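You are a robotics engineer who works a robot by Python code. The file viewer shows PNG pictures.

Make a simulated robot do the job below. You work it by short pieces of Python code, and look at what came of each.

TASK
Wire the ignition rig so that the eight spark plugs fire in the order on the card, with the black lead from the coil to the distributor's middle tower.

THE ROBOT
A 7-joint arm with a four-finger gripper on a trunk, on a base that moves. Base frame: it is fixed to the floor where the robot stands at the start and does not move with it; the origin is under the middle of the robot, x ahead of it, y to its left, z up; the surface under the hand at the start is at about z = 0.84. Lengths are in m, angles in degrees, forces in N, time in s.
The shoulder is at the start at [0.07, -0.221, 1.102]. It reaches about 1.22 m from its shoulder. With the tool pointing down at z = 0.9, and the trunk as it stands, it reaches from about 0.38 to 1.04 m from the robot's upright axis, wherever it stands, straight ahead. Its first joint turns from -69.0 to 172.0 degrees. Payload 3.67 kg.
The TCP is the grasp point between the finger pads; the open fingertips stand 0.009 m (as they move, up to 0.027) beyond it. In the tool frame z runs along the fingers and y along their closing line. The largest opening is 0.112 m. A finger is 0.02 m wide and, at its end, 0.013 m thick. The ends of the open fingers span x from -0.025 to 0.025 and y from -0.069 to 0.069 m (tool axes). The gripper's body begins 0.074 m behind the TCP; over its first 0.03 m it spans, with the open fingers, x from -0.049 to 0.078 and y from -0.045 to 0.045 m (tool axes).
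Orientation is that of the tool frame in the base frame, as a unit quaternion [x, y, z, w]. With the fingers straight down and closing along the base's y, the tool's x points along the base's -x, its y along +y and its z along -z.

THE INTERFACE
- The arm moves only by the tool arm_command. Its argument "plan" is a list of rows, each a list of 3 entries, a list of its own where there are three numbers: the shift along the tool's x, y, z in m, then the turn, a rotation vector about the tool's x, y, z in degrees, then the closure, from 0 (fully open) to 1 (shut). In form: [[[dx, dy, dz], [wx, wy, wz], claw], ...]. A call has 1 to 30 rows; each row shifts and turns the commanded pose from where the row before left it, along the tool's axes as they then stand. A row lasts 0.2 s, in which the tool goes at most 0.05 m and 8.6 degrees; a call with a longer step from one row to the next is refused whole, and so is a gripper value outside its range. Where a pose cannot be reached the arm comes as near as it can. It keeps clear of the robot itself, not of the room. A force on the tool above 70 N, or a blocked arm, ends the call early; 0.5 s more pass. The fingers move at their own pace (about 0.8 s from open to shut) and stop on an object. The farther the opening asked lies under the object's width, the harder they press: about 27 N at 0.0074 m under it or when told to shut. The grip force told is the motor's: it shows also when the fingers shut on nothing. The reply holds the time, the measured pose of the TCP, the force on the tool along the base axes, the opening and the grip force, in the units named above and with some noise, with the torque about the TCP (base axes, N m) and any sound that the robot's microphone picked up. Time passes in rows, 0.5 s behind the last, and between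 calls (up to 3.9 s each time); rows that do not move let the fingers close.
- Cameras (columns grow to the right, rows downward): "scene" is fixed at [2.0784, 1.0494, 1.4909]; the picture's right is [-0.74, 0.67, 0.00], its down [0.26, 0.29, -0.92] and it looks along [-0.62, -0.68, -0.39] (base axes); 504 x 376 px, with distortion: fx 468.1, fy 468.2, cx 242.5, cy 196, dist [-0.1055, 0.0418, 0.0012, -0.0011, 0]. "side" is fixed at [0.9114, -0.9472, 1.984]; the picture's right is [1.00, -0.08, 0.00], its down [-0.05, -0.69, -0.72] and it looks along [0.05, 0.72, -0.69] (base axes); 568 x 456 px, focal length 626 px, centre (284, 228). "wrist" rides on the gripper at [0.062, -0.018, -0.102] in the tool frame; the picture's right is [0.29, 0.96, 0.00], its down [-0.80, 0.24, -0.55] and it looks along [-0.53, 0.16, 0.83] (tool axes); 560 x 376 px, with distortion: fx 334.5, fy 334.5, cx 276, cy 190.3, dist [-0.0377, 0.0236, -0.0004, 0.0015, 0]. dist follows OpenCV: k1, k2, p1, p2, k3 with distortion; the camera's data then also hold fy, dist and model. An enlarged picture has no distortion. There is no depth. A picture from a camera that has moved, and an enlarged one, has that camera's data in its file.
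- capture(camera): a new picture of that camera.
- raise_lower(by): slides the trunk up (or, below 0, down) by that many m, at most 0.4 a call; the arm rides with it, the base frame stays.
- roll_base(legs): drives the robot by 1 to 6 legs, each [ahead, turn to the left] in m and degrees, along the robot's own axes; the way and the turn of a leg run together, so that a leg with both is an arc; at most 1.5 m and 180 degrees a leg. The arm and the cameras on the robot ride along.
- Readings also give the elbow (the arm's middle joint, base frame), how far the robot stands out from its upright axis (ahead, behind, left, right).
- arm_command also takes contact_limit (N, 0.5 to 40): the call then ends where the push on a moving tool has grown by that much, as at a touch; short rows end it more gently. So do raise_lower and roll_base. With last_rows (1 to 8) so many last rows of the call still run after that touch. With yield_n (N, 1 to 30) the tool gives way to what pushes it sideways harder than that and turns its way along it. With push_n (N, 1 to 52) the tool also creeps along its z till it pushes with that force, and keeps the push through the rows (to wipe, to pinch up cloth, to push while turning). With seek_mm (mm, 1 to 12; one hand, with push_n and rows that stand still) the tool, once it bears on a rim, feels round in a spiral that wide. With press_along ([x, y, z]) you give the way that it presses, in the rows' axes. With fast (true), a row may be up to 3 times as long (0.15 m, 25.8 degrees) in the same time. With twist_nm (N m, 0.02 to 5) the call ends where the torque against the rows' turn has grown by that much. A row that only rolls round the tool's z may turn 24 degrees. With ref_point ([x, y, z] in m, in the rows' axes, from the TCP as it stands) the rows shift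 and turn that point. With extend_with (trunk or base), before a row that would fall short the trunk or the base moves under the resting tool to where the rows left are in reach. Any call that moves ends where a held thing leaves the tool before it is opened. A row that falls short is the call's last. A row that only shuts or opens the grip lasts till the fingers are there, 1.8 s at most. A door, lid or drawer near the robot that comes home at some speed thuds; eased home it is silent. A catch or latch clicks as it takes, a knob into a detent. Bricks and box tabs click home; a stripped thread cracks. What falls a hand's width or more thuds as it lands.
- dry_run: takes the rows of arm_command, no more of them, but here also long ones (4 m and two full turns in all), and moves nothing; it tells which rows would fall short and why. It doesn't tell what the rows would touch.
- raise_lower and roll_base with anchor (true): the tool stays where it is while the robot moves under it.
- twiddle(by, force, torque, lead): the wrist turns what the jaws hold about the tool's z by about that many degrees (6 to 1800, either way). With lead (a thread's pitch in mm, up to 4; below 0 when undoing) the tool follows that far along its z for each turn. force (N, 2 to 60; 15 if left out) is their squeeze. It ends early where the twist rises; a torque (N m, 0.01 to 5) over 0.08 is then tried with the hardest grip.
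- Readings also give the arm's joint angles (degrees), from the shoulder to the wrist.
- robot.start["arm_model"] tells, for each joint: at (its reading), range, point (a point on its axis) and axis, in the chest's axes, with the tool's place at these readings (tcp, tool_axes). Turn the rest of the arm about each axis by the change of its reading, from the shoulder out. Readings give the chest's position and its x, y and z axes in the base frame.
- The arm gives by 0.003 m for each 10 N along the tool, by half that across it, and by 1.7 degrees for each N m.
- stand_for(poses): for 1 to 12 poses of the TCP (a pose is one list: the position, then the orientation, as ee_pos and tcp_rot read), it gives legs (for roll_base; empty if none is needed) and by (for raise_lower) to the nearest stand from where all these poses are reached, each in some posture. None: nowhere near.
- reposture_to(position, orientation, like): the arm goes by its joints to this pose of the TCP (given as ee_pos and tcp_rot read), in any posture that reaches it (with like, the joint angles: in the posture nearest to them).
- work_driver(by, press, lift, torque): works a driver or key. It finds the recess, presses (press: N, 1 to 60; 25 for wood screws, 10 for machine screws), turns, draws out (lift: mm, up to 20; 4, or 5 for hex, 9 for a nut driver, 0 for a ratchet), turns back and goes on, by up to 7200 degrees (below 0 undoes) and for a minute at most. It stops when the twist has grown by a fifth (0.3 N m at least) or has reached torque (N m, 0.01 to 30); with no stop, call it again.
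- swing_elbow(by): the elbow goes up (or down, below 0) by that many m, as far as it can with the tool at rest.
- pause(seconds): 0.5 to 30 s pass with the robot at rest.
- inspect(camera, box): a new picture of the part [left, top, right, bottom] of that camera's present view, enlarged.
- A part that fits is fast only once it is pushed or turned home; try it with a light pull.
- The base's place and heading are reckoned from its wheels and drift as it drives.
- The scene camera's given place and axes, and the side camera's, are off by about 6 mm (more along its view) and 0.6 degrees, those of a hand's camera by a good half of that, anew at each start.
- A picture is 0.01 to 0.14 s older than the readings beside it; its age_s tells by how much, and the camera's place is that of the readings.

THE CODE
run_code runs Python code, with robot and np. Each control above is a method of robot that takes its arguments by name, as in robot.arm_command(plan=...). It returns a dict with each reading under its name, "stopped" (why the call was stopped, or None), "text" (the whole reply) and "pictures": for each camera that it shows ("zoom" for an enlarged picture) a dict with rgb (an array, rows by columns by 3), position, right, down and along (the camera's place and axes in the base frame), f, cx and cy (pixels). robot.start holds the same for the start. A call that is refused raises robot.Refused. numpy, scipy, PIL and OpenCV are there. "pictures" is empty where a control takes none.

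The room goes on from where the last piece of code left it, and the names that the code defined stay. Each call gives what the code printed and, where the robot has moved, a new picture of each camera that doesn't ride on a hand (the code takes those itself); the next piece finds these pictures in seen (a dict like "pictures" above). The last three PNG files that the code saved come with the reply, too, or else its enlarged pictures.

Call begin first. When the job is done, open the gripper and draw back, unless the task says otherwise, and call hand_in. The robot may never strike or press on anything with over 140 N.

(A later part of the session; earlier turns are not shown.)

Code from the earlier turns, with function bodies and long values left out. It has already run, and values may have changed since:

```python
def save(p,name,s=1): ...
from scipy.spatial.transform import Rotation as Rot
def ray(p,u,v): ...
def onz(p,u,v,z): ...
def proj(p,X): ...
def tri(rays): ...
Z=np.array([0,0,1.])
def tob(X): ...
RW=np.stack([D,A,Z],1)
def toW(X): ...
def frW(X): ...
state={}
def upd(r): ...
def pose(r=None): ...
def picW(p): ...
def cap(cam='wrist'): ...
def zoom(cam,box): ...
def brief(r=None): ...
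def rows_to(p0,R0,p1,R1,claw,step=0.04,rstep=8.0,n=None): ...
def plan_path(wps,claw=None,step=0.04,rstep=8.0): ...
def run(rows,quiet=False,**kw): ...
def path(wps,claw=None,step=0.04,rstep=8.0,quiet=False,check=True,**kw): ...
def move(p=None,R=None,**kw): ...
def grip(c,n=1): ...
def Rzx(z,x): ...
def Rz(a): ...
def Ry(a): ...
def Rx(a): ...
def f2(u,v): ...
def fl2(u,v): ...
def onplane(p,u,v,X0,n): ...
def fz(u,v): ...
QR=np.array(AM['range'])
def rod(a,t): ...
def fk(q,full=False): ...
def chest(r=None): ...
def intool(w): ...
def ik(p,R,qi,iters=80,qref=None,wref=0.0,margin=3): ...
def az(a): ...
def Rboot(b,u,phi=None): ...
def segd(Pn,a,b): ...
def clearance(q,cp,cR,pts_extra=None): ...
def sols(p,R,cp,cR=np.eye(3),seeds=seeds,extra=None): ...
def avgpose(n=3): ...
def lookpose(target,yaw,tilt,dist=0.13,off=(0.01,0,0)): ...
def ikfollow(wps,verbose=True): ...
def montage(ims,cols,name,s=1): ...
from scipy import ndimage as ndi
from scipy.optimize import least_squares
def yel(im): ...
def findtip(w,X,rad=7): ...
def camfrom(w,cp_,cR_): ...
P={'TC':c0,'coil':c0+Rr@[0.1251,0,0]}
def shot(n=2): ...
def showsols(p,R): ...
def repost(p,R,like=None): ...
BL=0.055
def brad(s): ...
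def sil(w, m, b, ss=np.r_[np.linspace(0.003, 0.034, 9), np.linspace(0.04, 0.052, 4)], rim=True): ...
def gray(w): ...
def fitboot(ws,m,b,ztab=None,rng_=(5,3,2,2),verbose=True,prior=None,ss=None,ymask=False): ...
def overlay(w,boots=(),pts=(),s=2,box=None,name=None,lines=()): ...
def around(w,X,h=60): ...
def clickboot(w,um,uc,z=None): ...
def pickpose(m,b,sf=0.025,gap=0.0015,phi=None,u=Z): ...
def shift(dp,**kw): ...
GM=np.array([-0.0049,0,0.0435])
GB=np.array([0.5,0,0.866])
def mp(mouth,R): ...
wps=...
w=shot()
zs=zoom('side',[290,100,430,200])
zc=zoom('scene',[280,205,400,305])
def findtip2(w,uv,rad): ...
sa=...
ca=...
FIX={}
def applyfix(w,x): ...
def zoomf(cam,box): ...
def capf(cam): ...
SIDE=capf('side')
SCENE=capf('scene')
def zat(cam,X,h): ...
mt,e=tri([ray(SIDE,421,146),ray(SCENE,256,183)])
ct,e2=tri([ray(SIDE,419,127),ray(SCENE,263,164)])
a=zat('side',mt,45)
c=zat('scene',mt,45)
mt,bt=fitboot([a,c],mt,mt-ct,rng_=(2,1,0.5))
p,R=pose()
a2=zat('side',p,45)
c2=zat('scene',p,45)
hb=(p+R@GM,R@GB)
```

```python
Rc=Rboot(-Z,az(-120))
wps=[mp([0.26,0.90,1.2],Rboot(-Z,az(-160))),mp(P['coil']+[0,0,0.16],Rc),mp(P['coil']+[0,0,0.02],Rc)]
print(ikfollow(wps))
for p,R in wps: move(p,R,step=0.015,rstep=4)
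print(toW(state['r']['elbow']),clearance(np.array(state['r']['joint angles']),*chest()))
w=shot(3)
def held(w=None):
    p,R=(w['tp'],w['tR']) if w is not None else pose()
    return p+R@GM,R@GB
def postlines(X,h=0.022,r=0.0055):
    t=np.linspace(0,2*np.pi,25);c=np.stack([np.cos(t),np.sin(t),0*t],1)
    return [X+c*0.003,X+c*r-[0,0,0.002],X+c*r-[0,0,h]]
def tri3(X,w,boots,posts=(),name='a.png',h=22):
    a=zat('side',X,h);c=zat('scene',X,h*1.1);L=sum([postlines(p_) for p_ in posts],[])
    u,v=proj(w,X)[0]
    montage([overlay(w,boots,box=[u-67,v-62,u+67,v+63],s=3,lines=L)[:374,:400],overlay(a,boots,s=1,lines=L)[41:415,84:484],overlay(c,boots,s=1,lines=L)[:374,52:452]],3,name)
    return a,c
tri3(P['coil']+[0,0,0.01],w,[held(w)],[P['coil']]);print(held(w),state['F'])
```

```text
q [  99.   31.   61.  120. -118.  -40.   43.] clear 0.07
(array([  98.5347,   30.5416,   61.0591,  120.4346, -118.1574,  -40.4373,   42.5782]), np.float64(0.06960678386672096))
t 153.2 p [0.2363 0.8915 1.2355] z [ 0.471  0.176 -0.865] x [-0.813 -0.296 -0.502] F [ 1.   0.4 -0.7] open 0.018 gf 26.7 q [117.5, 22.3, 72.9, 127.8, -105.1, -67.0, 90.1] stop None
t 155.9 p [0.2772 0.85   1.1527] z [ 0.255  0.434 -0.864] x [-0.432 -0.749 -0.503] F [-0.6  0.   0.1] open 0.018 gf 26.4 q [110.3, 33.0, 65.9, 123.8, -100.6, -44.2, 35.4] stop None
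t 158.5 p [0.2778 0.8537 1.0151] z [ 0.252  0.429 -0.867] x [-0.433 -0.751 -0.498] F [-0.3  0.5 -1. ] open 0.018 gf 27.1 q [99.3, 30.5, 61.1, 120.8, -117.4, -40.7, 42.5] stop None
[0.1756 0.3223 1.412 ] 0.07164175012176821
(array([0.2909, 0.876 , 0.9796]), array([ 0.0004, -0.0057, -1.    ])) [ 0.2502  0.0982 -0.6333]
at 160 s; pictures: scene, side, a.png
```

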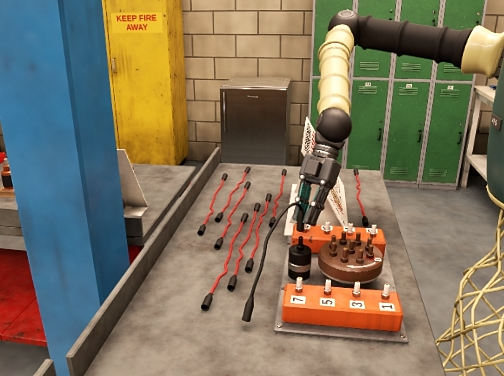

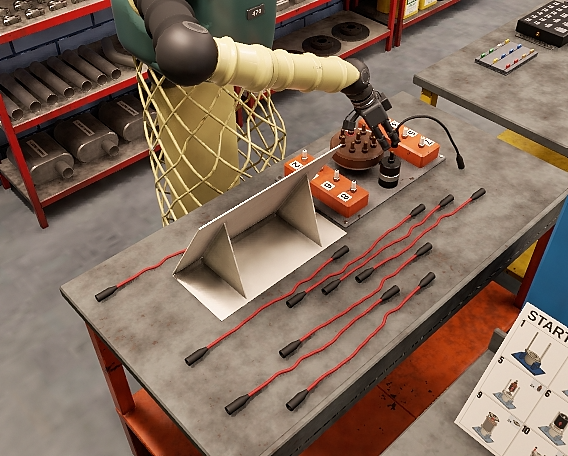

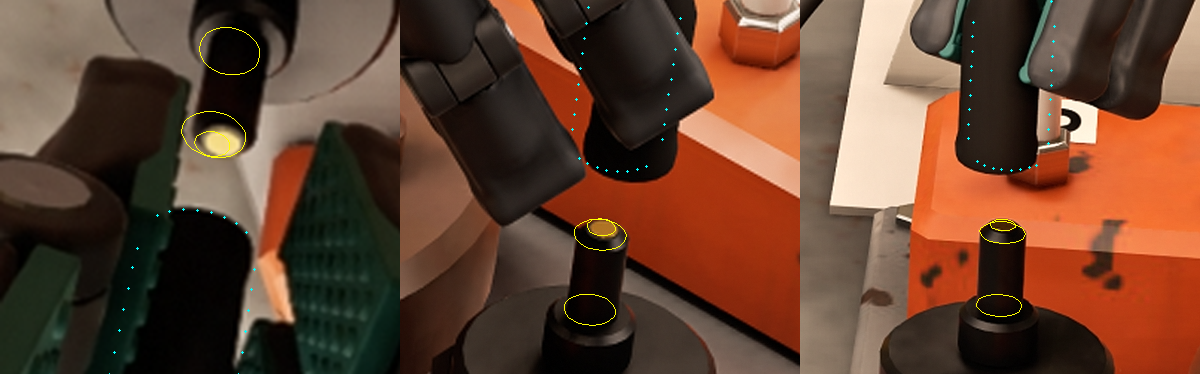

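```python
GM=GM+Rc.T@np.array([0.0019,0.0020,-0.0018]);print(GM)
move(*mp(P['coil']+[0,0,0.006],Rc),step=0.01)
w=shot(3);a,c=tri3(P['coil']+[0,0,0.005],w,[held(w)],[P['coil']]);print(held(w),state['F'])
```

```text
[-0.0063 -0.0006  0.0464]
t 161.1 p [0.2761 0.8491 1.002 ] z [ 0.249  0.438 -0.864] x [-0.433 -0.747 -0.504] F [ 0.4 -0.  -1.3] open 0.018 gf 26.5 q [98.2, 30.9, 60.5, 120.6, -119.1, -39.9, 43.0] stop None
(array([0.2909, 0.8741, 0.9653]), array([-0.0013,  0.0055, -1.    ])) [ 0.1412  0.2287 -0.4667]
at 163 s; pictures: scene, side, a.png
```

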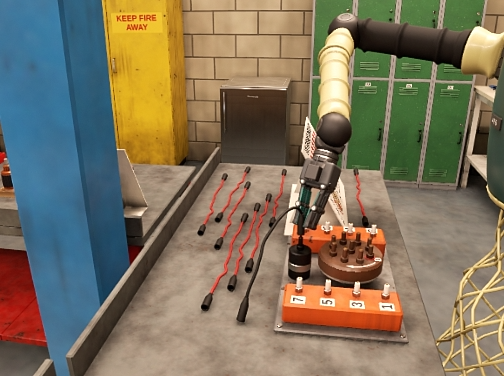

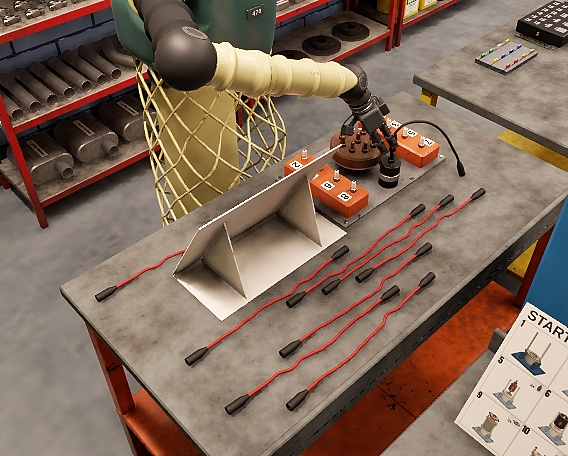

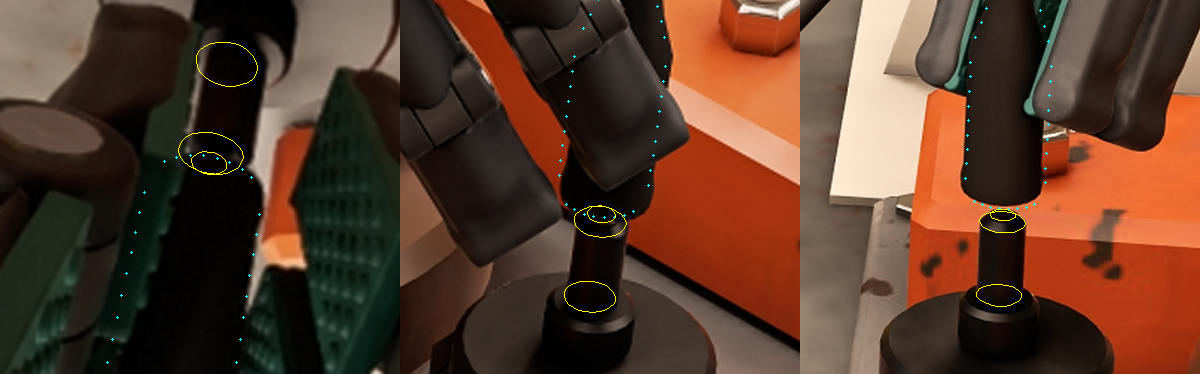

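```python
def stat(tag=''):
    r=state['r'];p,R=pose();m=p+R@GM
    print(tag,'mouth',m,'F',(RW.T@np.array(r['ft_force'])).round(1),'M',(RW.T@np.array(r['wrist_torque'])).round(2),'open',r['opening'],'|',r['stopped'],'|',[ (k,r[k]) for k in r if 'sound' in k or 'heard' in k])
r=shift([0,0,-0.03],step=0.002,contact_limit=6,quiet=True);stat();print(r['text'][-300:])
w=shot(2);a,c=tri3(P['coil']+[0,0,0.0],w,[held(w)],[P['coil']]);print(held(w),state['F'])
```

```text
t 165.6 p [0.276 0.85  0.985] z [ 0.245  0.443 -0.862] x [-0.432 -0.746 -0.506] F [-2.   1.8 -1.6] open 0.018 gf 26.9 q [96.6, 30.6, 60.1, 119.9, -121.0, -39.0, 43.5] stop stopped in row 12: the force on the tool changed by as much as was asked; the commanded pose now lies on the row's line, as far along as the tool got
 mouth [0.2907 0.875  0.9482] F [-2.   1.8 -1.6] M [-0.01  0.11  0.01] open 0.018 | stopped in row 12: the force on the tool changed by as much as was asked; the commanded pose now lies on the row's line, as far along as the tool got | []
.66, 0.28, 0.3, 0.55]
chest position: [0.8462, 0.8451, 1.3542]
chest axes: [[0.6203, -0.7843, -0.0002], [0.7843, 0.6203, 0.0001], [0.0, -0.0002, 1.0]]
stopped in row 12: the force on the tool changed by as much as was asked; the commanded pose now lies on the row's line, as far along as the tool got
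(array([0.2908, 0.8749, 0.9482]), array([-0.0069,  0.0023, -1.    ])) [-1.7324  3.1908 -1.95  ]
at 167 s; pictures: scene, side, a.png
```

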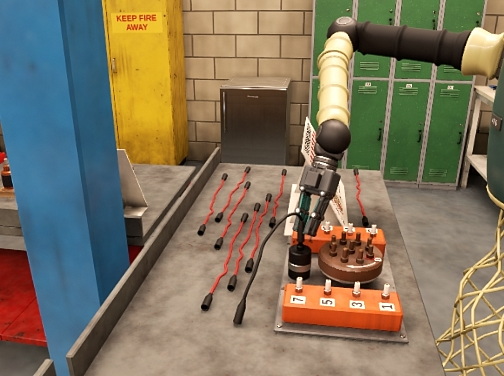

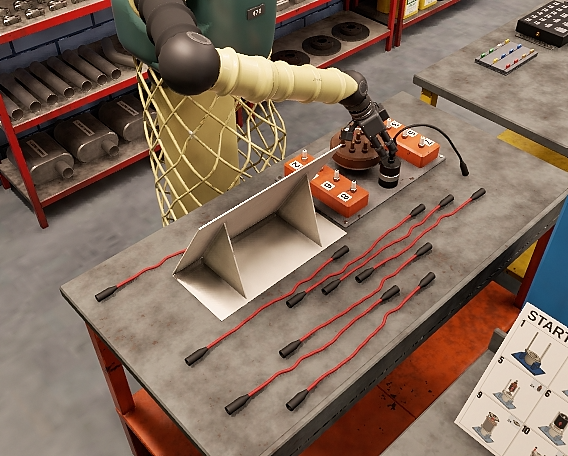

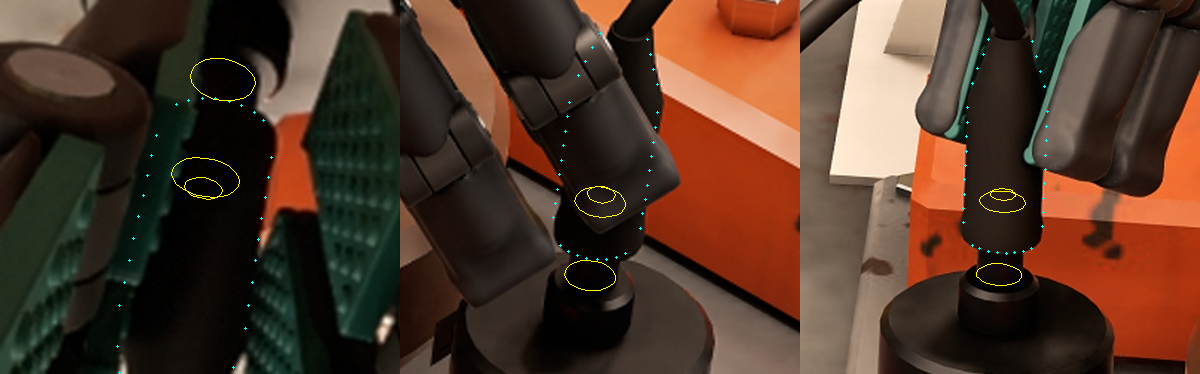

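```python
for i in range(8):
    r=shift([0,0,-0.002],step=0.001,contact_limit=12,quiet=True);stat(i)
    if 'click' in r['text'] or 'sound' in r['text']: print(r['text'])
    if (RW.T@np.array(r['ft_force']))[2]>16: break
w=shot(2);a,c=tri3(P['coil']+[0,0,-0.01],w,[held(w)],[P['coil']]);print(held(w),state['F'])
```

```text
0 mouth [0.2909 0.8749 0.9482] F [-1.7  2.2  1.7] M [0.19 0.01 0.09] open 0.018 | None | []
1 mouth [0.29   0.8761 0.9458] F [-3.6  2.9  2.5] M [0.12 0.11 0.1 ] open 0.018 | None | []
2 mouth [0.2901 0.8754 0.9445] F [-3.6  2.1  3.8] M [0.12 0.18 0.09] open 0.018 | None | []
3 mouth [0.2905 0.875  0.9431] F [-4.1  3.3  6.3] M [0.25 0.09 0.14] open 0.018 | None | []
4 mouth [0.2895 0.8763 0.9432] F [-3.3  2.9  7.7] M [0.24 0.05 0.1 ] open 0.018 | None | []
5 mouth [0.2894 0.8763 0.9411] F [-4.   0.5 10.6] M [ 0.26 -0.03  0.13] open 0.018 | None | []
6 mouth [0.2911 0.875  0.9411] F [-3.7  0.4 12.6] M [ 0.26 -0.04  0.13] open 0.018 | None | []
7 mouth [0.2893 0.8749 0.9374] F [-5.  -1.1  9.3] M [0.26 0.04 0.14] open 0.018 | None | [('heard', 'snap')]
(array([0.2893, 0.8749, 0.9372]), array([-0.0019,  0.0088, -0.9999])) [-4.6608  0.3489  9.1   ]
at 175 s; pictures: scene, side, a.png
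```

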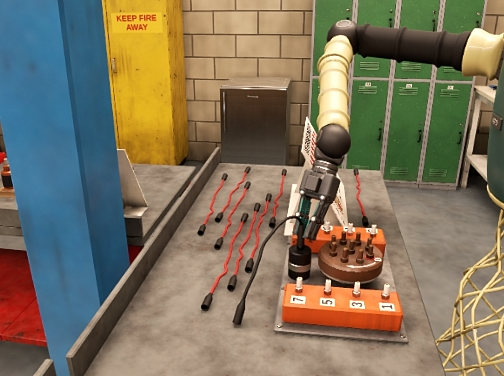

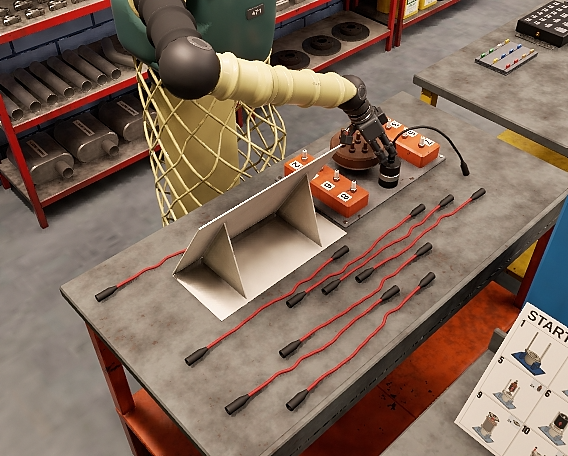

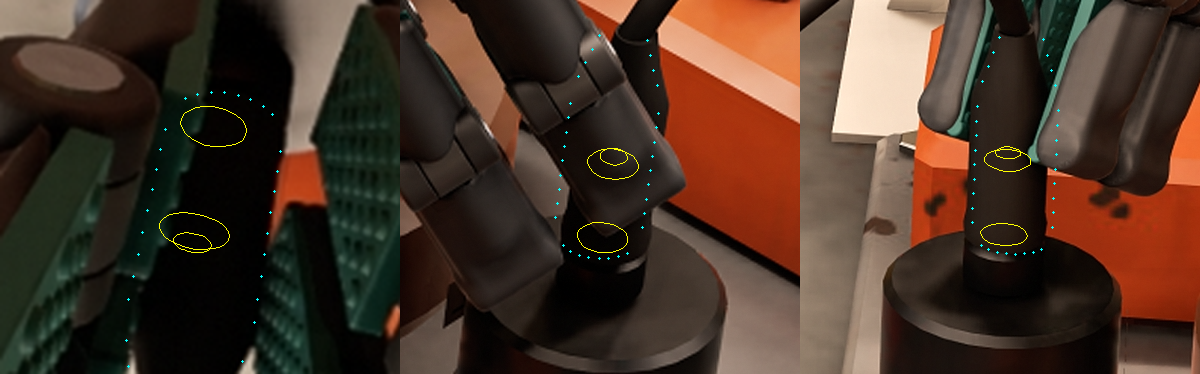

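```python
for i in range(6):
    r=shift([-0.0002,0,0.0012],quiet=True);avgpose(1);stat(i)
    if state['F'][2]<-3: break
shift([0,0,-0.0008],quiet=True)
grip(0.76,2);stat('open')
p,R=pose();move(p-0.05*R[:,2],R,step=0.01);stat()
p,R=pose();move(p+[-0.03,-0.01,0.08],R,step=0.02)
a=zat('side',[0.37,0.98,0.92],70);c=zat('scene',[0.37,0.98,0.92],90);save(a,'a.png',1.5);save(c,'b.png',1.5)
```

```text
0 mouth [0.2893 0.875  0.9372] F [-4.9  0.2  6.2] M [0.16 0.05 0.12] open 0.018 | None | []
1 mouth [0.2892 0.875  0.9373] F [-4.9 -0.2  3.4] M [0.06 0.15 0.18] open 0.018 | None | []
2 mouth [0.2892 0.875  0.9373] F [-0.9  1.3  2.4] M [0.1  0.06 0.06] open 0.018 | None | []
3 mouth [0.2893 0.875  0.9372] F [-1.   1.7  0.3] M [0.09 0.   0.05] open 0.018 | None | []
4 mouth [0.2892 0.8749 0.9372] F [-0.8  0.6 -1.6] M [-0.01  0.11  0.05] open 0.018 | None | []
5 mouth [0.2893 0.8749 0.9373] F [-2.5 -0.1 -5.4] M [-0.08  0.14  0.01] open 0.018 | None | []
open mouth [0.2889 0.875  0.9372] F [-0.5 -0.3  0.6] M [-0.   -0.04 -0.04] open 0.0261 | None | []
t 182.8 p [0.2635 0.8296 1.0192] z [ 0.241  0.435 -0.868] x [-0.433 -0.752 -0.497] F [ 0.2 -0.4 -0.2] open 0.0261 gf 0.1 q [101.1, 33.2, 59.1, 123.7, -117.4, -39.5, 42.2] stop None
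 mouth [0.2779 0.8542 0.9821] F [ 0.2 -0.4 -0.2] M [ 0.01 -0.02  0.03] open 0.0261 | None | []
t 184.3 p [0.2331 0.8199 1.0993] z [ 0.243  0.435 -0.867] x [-0.432 -0.752 -0.499] F [ 0.   0.5 -0.3] open 0.0261 gf 0.2 q [107.6, 36.1, 61.1, 129.8, -111.4, -42.3, 42.1] stop None
at 184 s; pictures: scene, side, a.png, b.png
```

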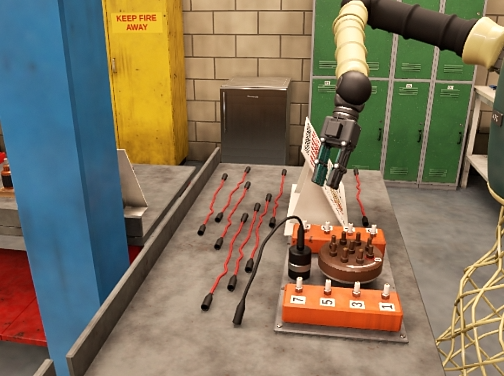

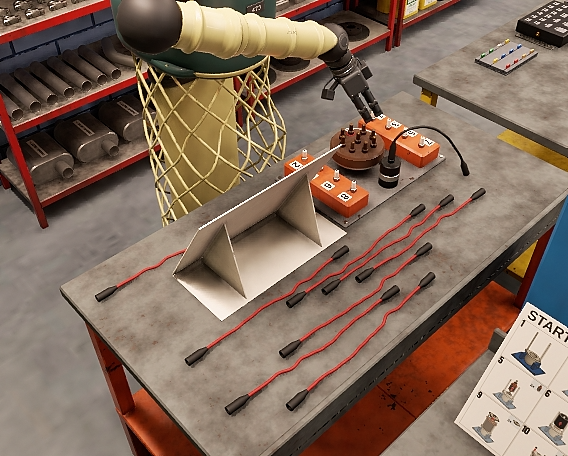

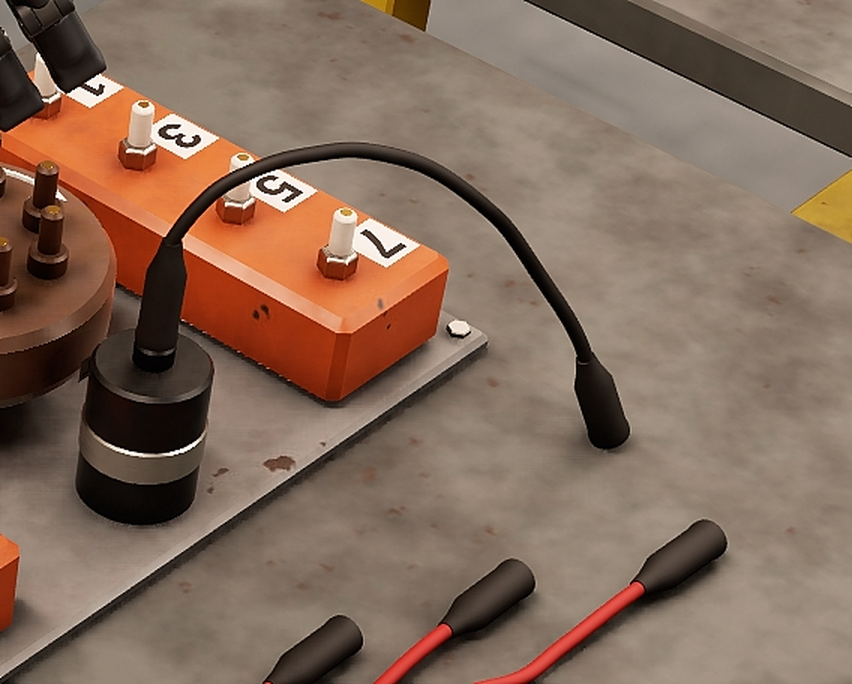

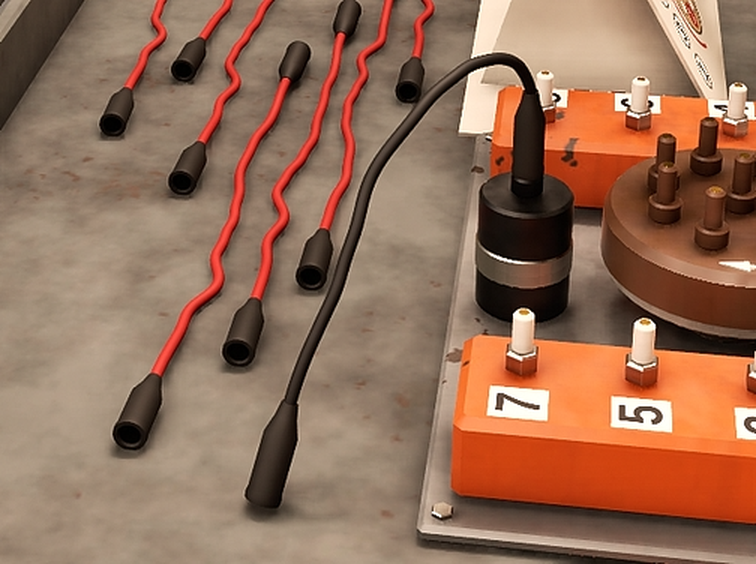

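```python
def g15(u,v,s=1.5): return ((u+.5)/s-.5,(v+.5)/s-.5)
def stereo(a,c,ma,ca_,mc,cc,s=1.5):
    m,e=tri([ray(a,*g15(*ma,s)),ray(c,*g15(*mc,s))]);k,e2=tri([ray(a,*g15(*ca_,s)),ray(c,*g15(*cc,s))]);print('rough',m,k,np.linalg.norm(m-k).round(4),np.round(e,4),np.round(e2,4))
    b=(m-k)/np.linalg.norm(m-k);m=(m+k)/2+b*BL/2
    a2=zat('side',m-b*0.027,24);c2=zat('scene',m-b*0.027,30)
    m,b=fitboot([a2,c2],m,b,rng_=(1,0.6,0.4,0.3));return m,b,a2,c2
mt,bt,a2,c2=stereo(a,c,(608,432),(585,356),(263,497),(290,402))
montage([overlay(a2,[(mt,bt)],s=1)[40:416,32:536],overlay(c2,[(mt,bt)],s=1)],2,'a.png')
def follow(q,wps,n=6,extra=None):
    cp,cR=chest();q=np.array(q,float);p,R=fk(q);p=cp+cR@p;R=cR@R;mc=9;mj=999;qs=[]
    for p1,R1 in wps:
        rv=Rot.from_matrix(R.T@R1).as_rotvec();k=max(2,int(max(np.linalg.norm(np.array(p1)-p)/0.04,np.degrees(np.linalg.norm(rv))/10)))
        for s in np.linspace(0,1,k+1)[1:]:
            q,ok=ik(cR.T@(p+s*(np.array(p1)-p)-cp),cR.T@R@Rot.from_rotvec(s*rv).as_matrix(),q,iters=25)
            if not ok: return None
            mc=min(mc,clearance(q,cp,cR,extra));mj=min(mj,np.minimum(q-QR[:,0],QR[:,1]-q).min())
        p,R=np.array(p1),R1;qs.append(q.round(0))
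    return mc,mj,qs
seeds2=[np.array([q1,q2,q3,100,q5,q6,q7]) for q1,q2,q3 in [(140,10,20),(120,20,50),(100,30,70),(100,70,50)] for q5,q6,q7 in [(-50,-60,0),(-70,-60,140),(-70,-60,-140),(110,60,0),(110,60,120),(110,60,-120),(30,-50,0)]]
def options(wps,top=5,extra=None):
    out=[];seen_=[]
    for c_,q in sols(*wps[0],*chest(),seeds=seeds2,extra=extra):
        if any(np.abs(q-s).max()<8 for s in seen_): continue
        seen_.append(q);f=follow(q,wps[1:],extra=extra)
        if f: out.append((min(f[0],c_),f[1],q,f[2]))
    out.sort(key=lambda o:-(min(o[0],0.08)*500+min(o[1],25)))
    for o in out[:top]: print(round(o[0],3),round(o[1]),o[2].round(0),'->',o[3][-1])
    return out
CA=np.array([-0.0265,0,0.0295])
pk,Rk=pickpose(mt,bt,sf=0.026,gap=0.001)
wps=[(pk+[0,0,0.25],Rk),(pk-0.08*Rk[:,2],Rk),(pk,Rk),mp([0.36,1.05,1.0],Rboot(-Z,az(80))),mp([0.24,0.98,1.03],Rboot(-Z,az(125))),mp(P['TC']+[0,0,0.04],Rboot(-Z,az(156.6))),mp(P['TC']+[0,0,-0.02],Rboot(-Z,az(156.6)))]
op=options(wps)
```

```text
rough [0.4206 1.0776 0.8431] [0.4085 1.0599 0.8922] 0.0536 [0.0005 0.0005] [0.0004 0.0004]
boot m [0.4216 1.0784 0.8408] b [ 0.2292  0.3421 -0.9113] n [34, 30] med res 0.06
0.14 3 [ 98.  -9.  76.  61. 106.  86.  11.] -> [103.  -1.  54. 126.  64.  80. -25.]
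0.207 3 [116. -20.  42.  61. 146.  68.  -2.] -> [105.  -2.  53. 126.  65.  78. -24.]
0.207 3 [113. -17.  48.  61. 138.  71.   1.] -> [105.  -2.  53. 126.  65.  78. -24.]
0.207 3 [109. -14.  57.  61. 128.  75.   5.] -> [105.  -2.  53. 126.  65.  78. -24.]
0.168 3 [103. -11.  68.  61. 114.  82.   9.] -> [105.  -2.  53. 126.  65.  78. -24.]
at 184 s; pictures: a.png
```

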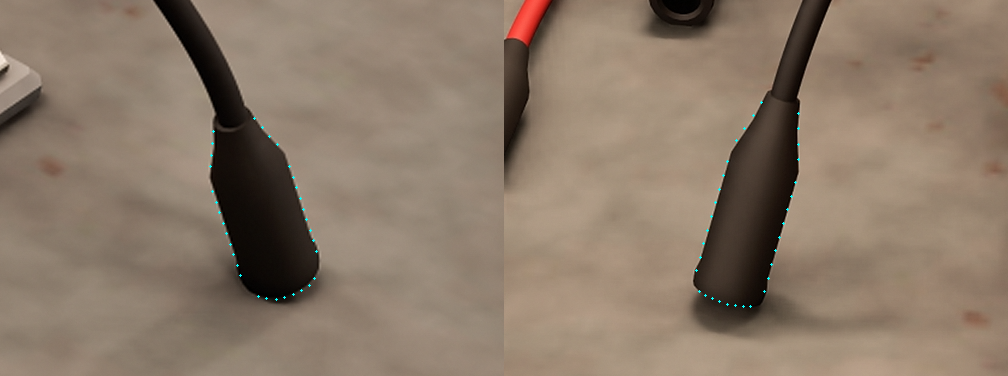

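```python
p,R=pose();move([0.26,0.92,1.26],R,quiet=True)
grip(0.62)
repost(pk+[-0.03,-0.03,0.36],Rk,like=[112,-14,55,61,130,80,5])
move(pk-0.06*Rk[:,2]+[0,0,0.02],Rk)
w=shot();overlay(w,[(mt,bt)],name='a.png',s=1.5)
a2=zat('side',mt-bt*0.027,24);c2=zat('scene',mt-bt*0.027,30)
m3,b3=fitboot([w],mt,bt,prior=lambda m,b:np.r_[(b-bt)/0.005,(m-mt)/0.003])
print(m3-mt,Rk.T@(m3-mt))
```

```text
t 193.5 p [0.3977 1.058  1.2479] z [-0.053 -0.085 -0.995] x [ 0.555  0.826 -0.1  ] F [0.1 0.  0.5] open 0.0426 gf 0.0 q [118.0, -8.6, 61.2, 69.0, 129.9, 79.0, 7.5] stop None
t 195.7 p [0.4299 1.0926 0.9679] z [-0.057 -0.077 -0.995] x [ 0.553  0.828 -0.096] F [ 0.7 -0.3 -0.1] open 0.0426 gf 0.0 q [96.7, -17.6, 51.0, 54.5, 122.8, 67.8, 4.6] stop None
boot m [0.4186 1.0777 0.8342] b [ 0.2293  0.3422 -0.9112] n [24] med res 0.5
[-0.003  -0.0007 -0.0066] [-0.0016 -0.0021  0.0068]
at 197 s; pictures: scene, side, a.png
```

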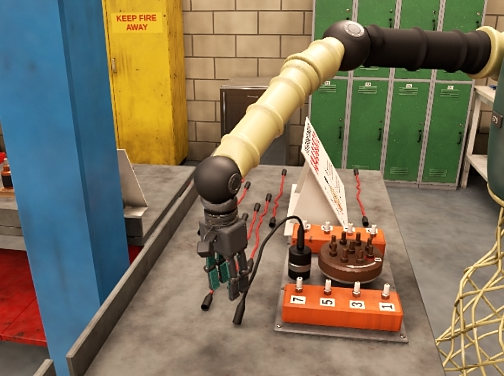

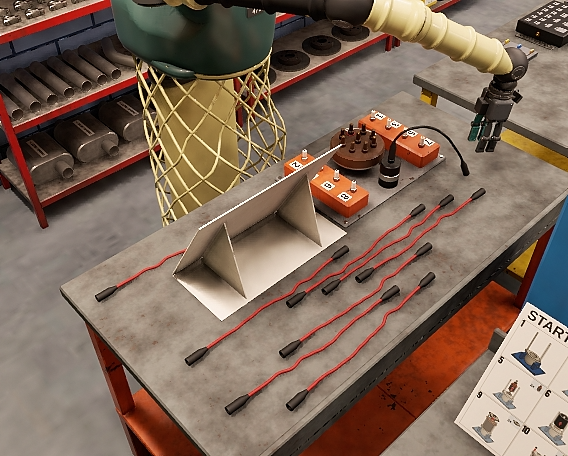

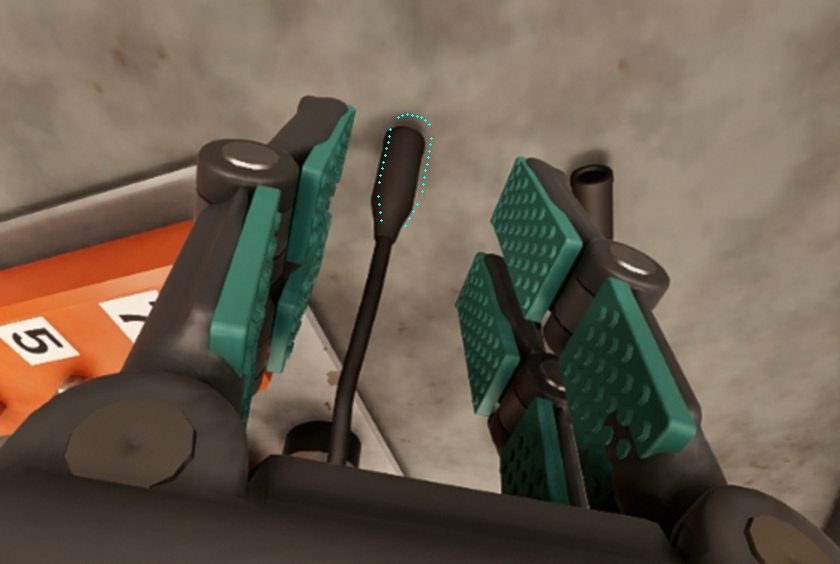

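```python
w1=w
dirp=lambda m,b:(b-bt)/0.005
m3,b3=fitboot([w1],mt+Rk@[-0.005,-0.003,0.003],bt,prior=dirp,rng_=(5,3,2,2,1.5));print(Rk.T@(m3-mt))
p,R=pose();move(p+R@[0.045,0,0.01],R,quiet=True)
w2=shot(3)
m4,b4=fitboot([w2],m3,bt,prior=dirp);print(Rk.T@(m4-mt))
m5,b5=fitboot([w1,w2],m4,bt,prior=dirp);print(Rk.T@(m5-mt))
montage([overlay(x_,[(m5,b5)],box=around(x_,m5-b5*0.027,50),s=4)[:390,:390] for x_ in (w1,w2)],2,'a.png')
```

```text
boot m [0.4158 1.0728 0.8348] b [ 0.2294  0.3421 -0.9112] n [34] med res 0.24
[-0.0073 -0.0017  0.0067]
boot m [0.414  1.07   0.8361] b [ 0.2288  0.3424 -0.9113] n [34] med res 0.24
[-0.0107 -0.0016  0.0057]
boot m [0.414  1.0698 0.8357] b [ 0.2299  0.3418 -0.9112] n [25, 34] med res 0.25
[-0.0109 -0.0015  0.0061]
at 199 s; pictures: scene, side, a.png
```

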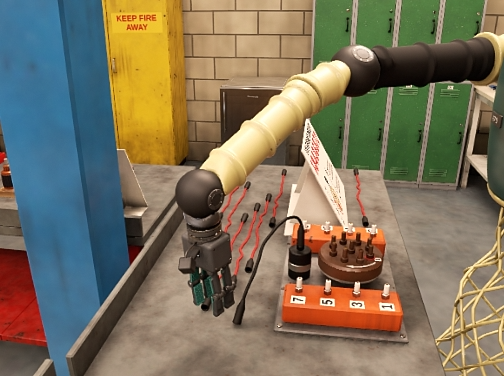

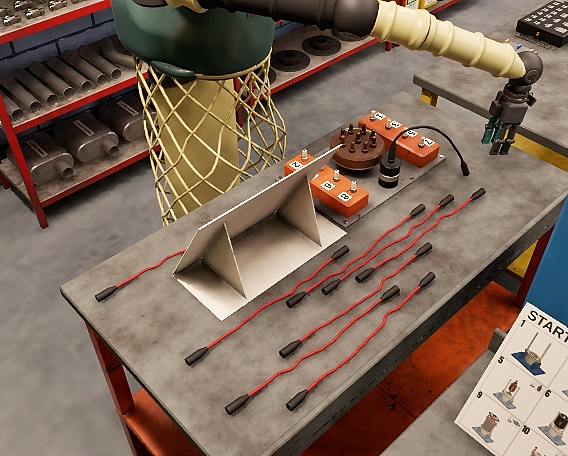

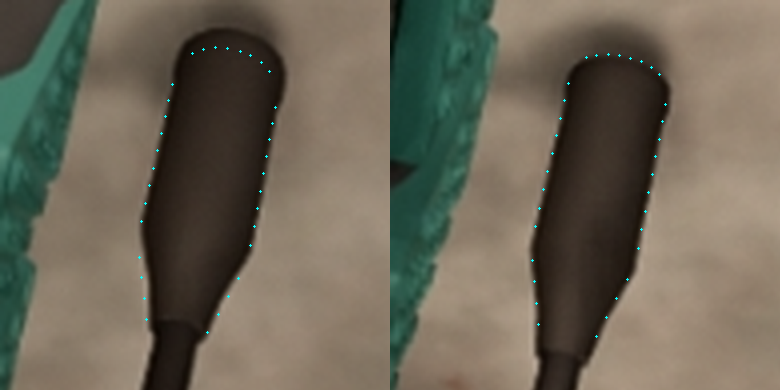

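```python
def fingerlines(p,R,op=None):
    op=state['r']['opening'] if op is None else op;L=[]
    for sx in (1,-1):
        for sy in (1,-1):
            c=[[sx*0.005,sy*op/2,0.027],[sx*0.025,sy*op/2,0.027],[sx*0.025,sy*(op/2+0.013),0.027],[sx*0.005,sy*(op/2+0.013),0.027],[sx*0.005,sy*op/2,0.027]]
            L.append(np.array(c)@R.T+p)
            L.append(np.array([[sx*0.025,sy*op/2,0.027],[sx*0.025,sy*op/2,-0.01]])@R.T+p)
    return L
def look3(X,boots=(),posts=(),h=24,name='a.png',fing=True,w=None):
    w=w or shot(2);a=zat('side',X,h);c=zat('scene',X,h*1.25)
    L=sum([postlines(p_) for p_ in posts],[])+(fingerlines(w['tp'],w['tR']) if fing else [])
    u,v=proj(w,X)[0]
    montage([overlay(w,boots,box=[u-80,v-75,u+80,v+75],s=2.5,lines=L)[:374,:400],overlay(a,boots,s=1,lines=L)[41:415,84:484],overlay(c,boots,s=1,lines=L)[:374,52:452]],3,name)
    return w,a,c
pk,Rk=pickpose(mt+Rk@[-0.007,-0.0017,0.004],bt,sf=0.026,gap=0.001)
move(pk-0.025*Rk[:,2],Rk)
w,a,c=look3(mt-bt*0.04,[(mt,bt)],h=28)
fitboot([a,c],mt,bt,rng_=(0.6,0.4))
m3,b3=fitboot([w],mt+Rk@[-0.007,-0.0017,0.004],bt,prior=dirp,rng_=(6,4,2,2,1.5));print(Rk.T@(m3-mt))
```

```text
t 200.3 p [0.4226 1.0849 0.9077] z [-0.056 -0.08  -0.995] x [ 0.555  0.826 -0.098] F [ 0.   0.5 -0.2] open 0.0426 gf 0.1 q [92.5, -17.6, 49.4, 53.8, 120.3, 65.0, 5.2] stop None
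boot m [0.4213 1.0789 0.8412] b [ 0.1939  0.379  -0.9049] n [30, 14] med res 0.06
boot m [0.4153 1.0734 0.8388] b [ 0.2314  0.3412 -0.911 ] n [34] med res 0.24
[-0.0074 -0.0024  0.0027]
at 201 s; pictures: scene, side, a.png
```

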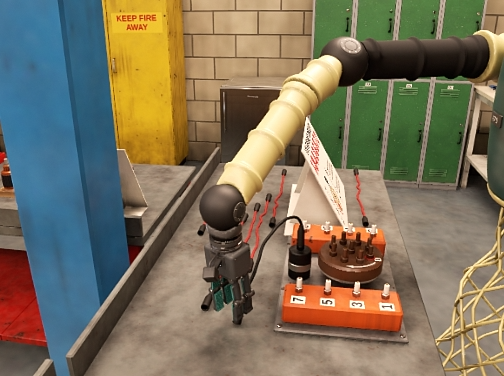

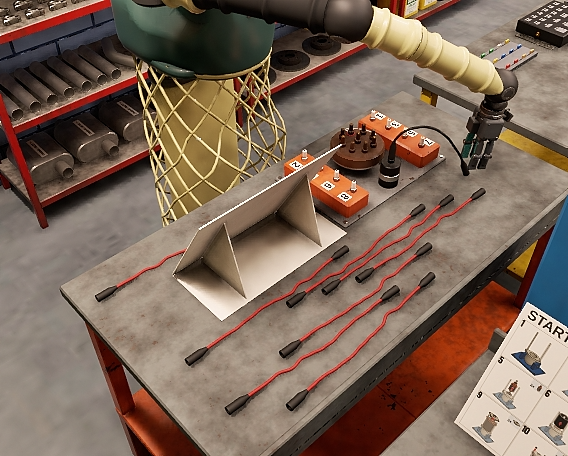

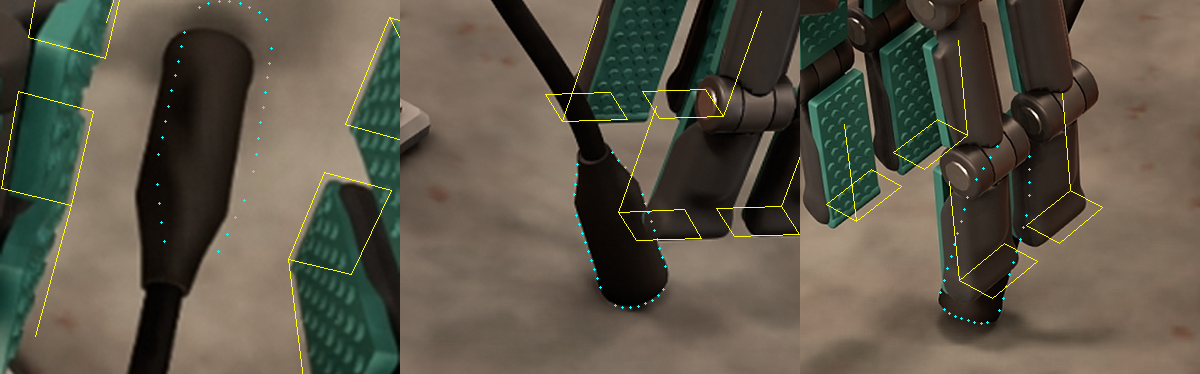

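```python
pk,Rk=pickpose(m3,bt,sf=0.026,gap=0.0005)
grip(0.70)
move(pk,Rk,step=0.004,contact_limit=4)
w=shot(2);m4,b4=fitboot([w],m3,bt,prior=dirp,rng_=(3,2,1.5));print('in tool',w['tR'].T@(m4-w['tp']))
grip(1.0,2);brief()
w,a,c=look3(mt-bt*0.03,[(m4,b4)],h=24,fing=False)
```

```text
t 203.6 p [0.4197 1.0814 0.8853] z [-0.056 -0.08  -0.995] x [ 0.555  0.826 -0.098] F [-1.2 -0.1  0.5] open 0.0335 gf 0.0 q [90.7, -17.7, 48.7, 53.0, 119.4, 64.0, 5.2] stop None
boot m [0.4142 1.0732 0.84  ] b [ 0.2303  0.3417 -0.9112] n [32] med res 0.2
in tool [-0.0053  0.      0.0463]
t 205.4 p [0.4199 1.0825 0.8851] z [-0.057 -0.087 -0.995] x [ 0.553  0.827 -0.104] F [ 0.5  0.2 -0.9] open 0.0179 gf 26.4 q [90.7, -18.0, 48.5, 52.7, 119.4, 64.4, 5.3] stop None
at 206 s; pictures: scene, side, a.png
```

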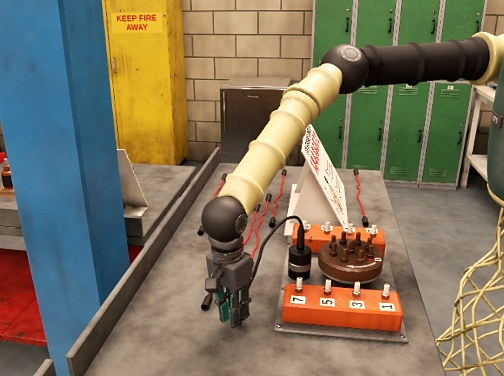

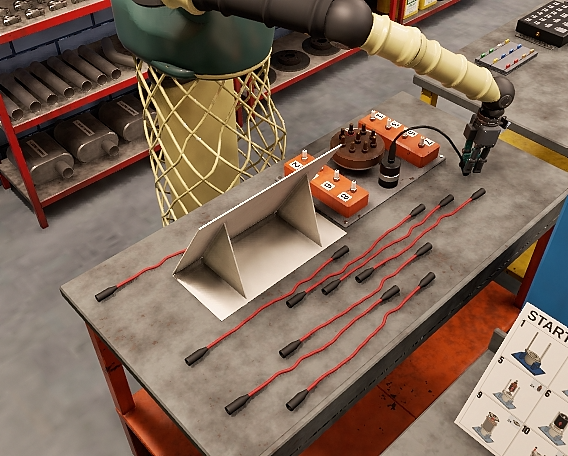

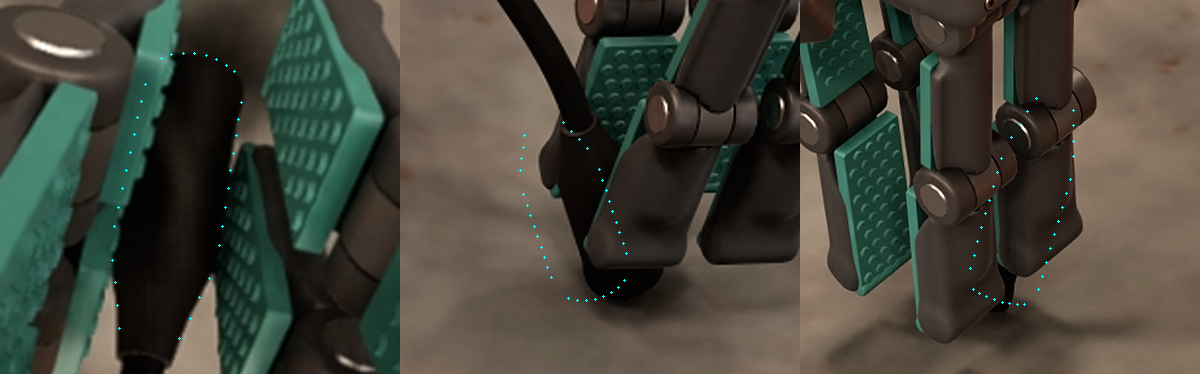

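```python
GM=np.array([-0.0053,0,0.0463])
Rt=Rboot(-Z,az(156.6))
shift([0,0,0.04],step=0.01,quiet=True)
for p,R in [mp([0.36,1.05,0.99],Rboot(-Z,az(80))),mp([0.24,0.98,1.02],Rboot(-Z,az(125))),mp(P['TC']+[0,0,0.035],Rt)]: move(p,R,step=0.015,rstep=4)
w=shot(3);w,a,c=look3(P['TC']+[0,0,0.02],[held(w)],[P['TC'],P['T1']],w=w)
```

```text
t 210.1 p [0.3644 1.0777 1.0291] z [-0.086 -0.491 -0.867] x [ 0.147  0.854 -0.499] F [ 0.2 -0.3 -0.4] open 0.0179 gf 26.6 q [97.5, -22.5, 55.2, 54.7, 113.7, 94.1, -11.2] stop None
t 213.0 p [0.2236 1.0017 1.0568] z [ 0.29  -0.406 -0.867] x [-0.495  0.711 -0.499] F [0.1 0.9 0. ] open 0.0179 gf 26.9 q [111.5, -12.7, 58.1, 100.4, 96.0, 79.8, -19.7] stop None
t 215.4 p [0.14   0.8882 1.0314] z [ 0.457 -0.201 -0.867] x [-0.793  0.349 -0.499] F [-0.8  1.1 -0.3] open 0.0184 gf 26.9 q [116.7, -5.0, 52.7, 127.8, 73.3, 70.0, -23.6] stop None
at 217 s; pictures: scene, side, a.png
```

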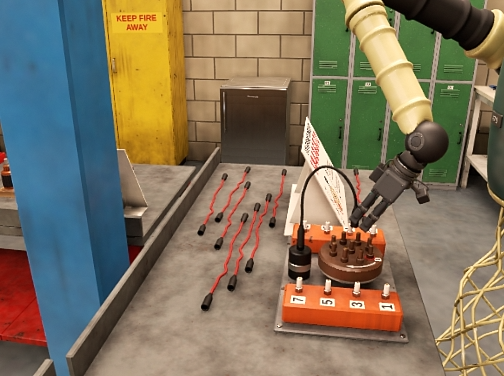

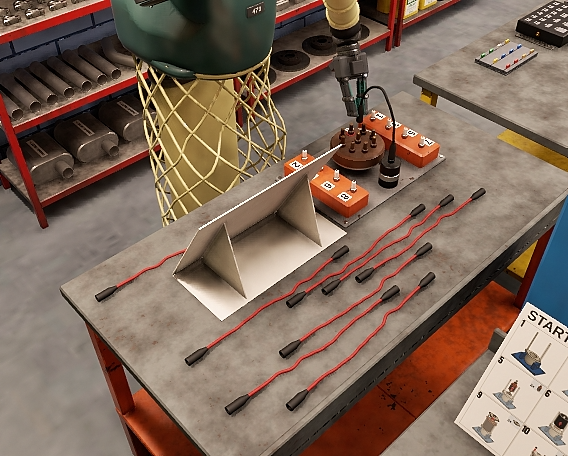

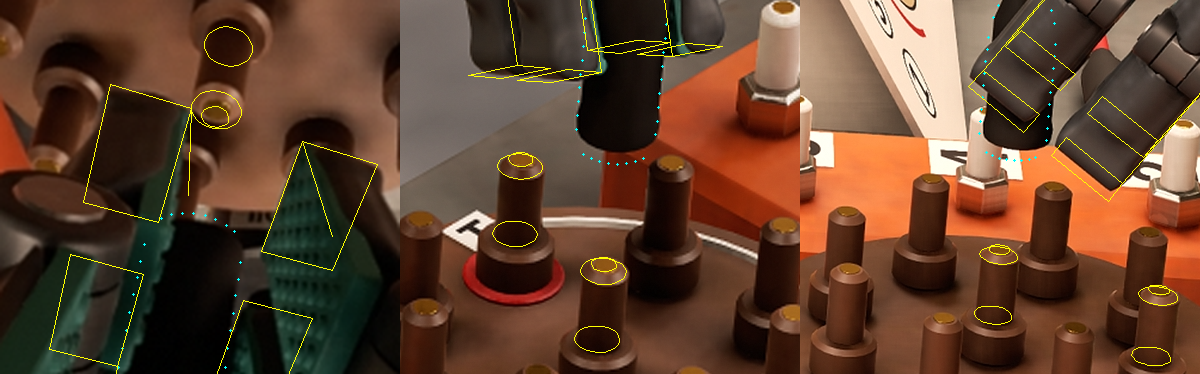

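```python
move(*mp(P['TC']+[0,0,0.004],Rt),step=0.01)
w=shot(3);hm,hb=held(w)
w,a,c=look3(P['TC']+[0,0,0.005],[(hm,hb)],[P['TC'],P['T1']],w=w,fing=False,h=20)
mm,_=fitboot([a,c],hm+[0,0,0.003],hb,ss=np.array([0.002,0.004,0.006]),prior=lambda m,b:(b-hb)/0.001,rng_=(0.8,0.5,0.4))
print('fixed-cam mouth - post',mm-P['TC'],'reading',hm-P['TC'])
```

```text
t 218.0 p [0.1432 0.8862 0.9997] z [ 0.458 -0.199 -0.867] x [-0.796  0.342 -0.499] F [-0.5  0.4 -0.1] open 0.0184 gf 26.6 q [114.1, -6.5, 50.2, 126.7, 70.1, 69.3, -22.0] stop None
boot m [0.1688 0.8743 0.9652] b [-0.0017 -0.0015 -1.    ] n [7, 7] med res 0.19
fixed-cam mouth - post [ 0.0028 -0.0022  0.006 ] reading [ 0.0024 -0.0016  0.0032]
at 220 s; pictures: scene, side, a.png
```

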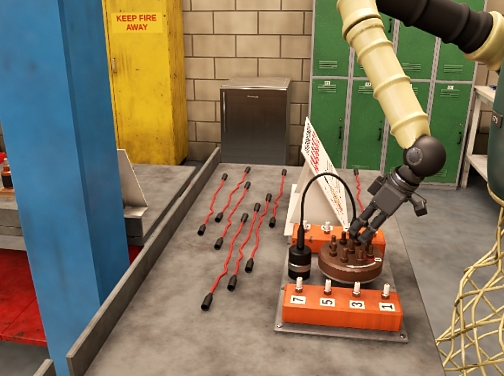

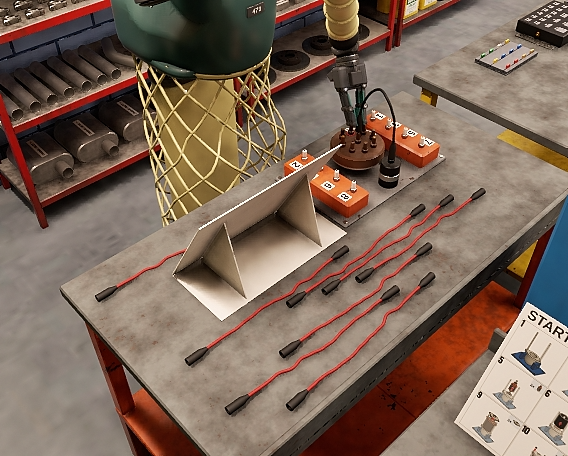

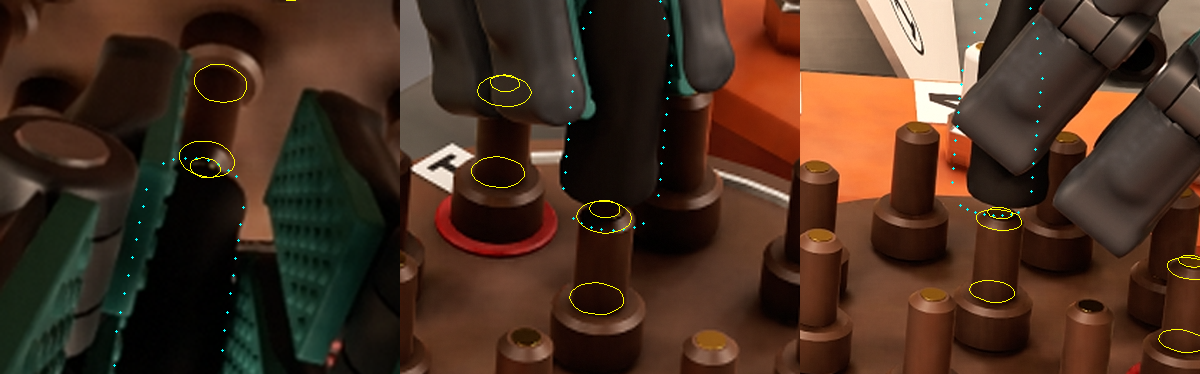

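```python
def bright(w,g=0.55):
    q=dict(w);q['rgb']=(255*(w['rgb']/255.)**g).astype(np.uint8);return q
for i in range(4):
    r=upd(robot.pause(seconds=0.5));print(held()[0]-P['TC'],r['joint angles'],r['chest position'],r['robot x, y, heading'])
w=shot(2);X=P['TC']+[0,0,0.025];a=zat('side',X,24);c=zat('scene',X,30);L=fingerlines(w['tp'],w['tR'])+postlines(P['TC'])
overlay(bright(a),[held(w)],lines=L,name='a.png',s=1.5);overlay(bright(c),[held(w)],lines=L,name='b.png',s=1.5)
overlay(bright(w),[held(w)],pts=list(P.values()),name='c.png',s=3,box=[130,0,430,260])
```

```text
[ 0.0024 -0.0016  0.0031] [114.1, -6.5, 50.2, 126.7, 70.2, 69.3, -22.0] [0.8469, 0.8459, 1.3608] [0.8438, 0.8447, -51.6]
[ 0.0024 -0.0016  0.0031] [114.1, -6.5, 50.2, 126.7, 70.2, 69.3, -22.0] [0.8469, 0.8459, 1.3608] [0.8438, 0.8447, -51.6]
[ 0.0024 -0.0016  0.0031] [114.1, -6.5, 50.2, 126.7, 70.2, 69.3, -22.0] [0.8469, 0.8459, 1.3608] [0.8438, 0.8447, -51.6]
[ 0.0024 -0.0016  0.0031] [114.1, -6.5, 50.2, 126.7, 70.2, 69.3, -22.0] [0.8469, 0.8459, 1.3608] [0.8438, 0.8447, -51.6]
at 223 s; pictures: scene, side, a.png, b.png, c.png
```

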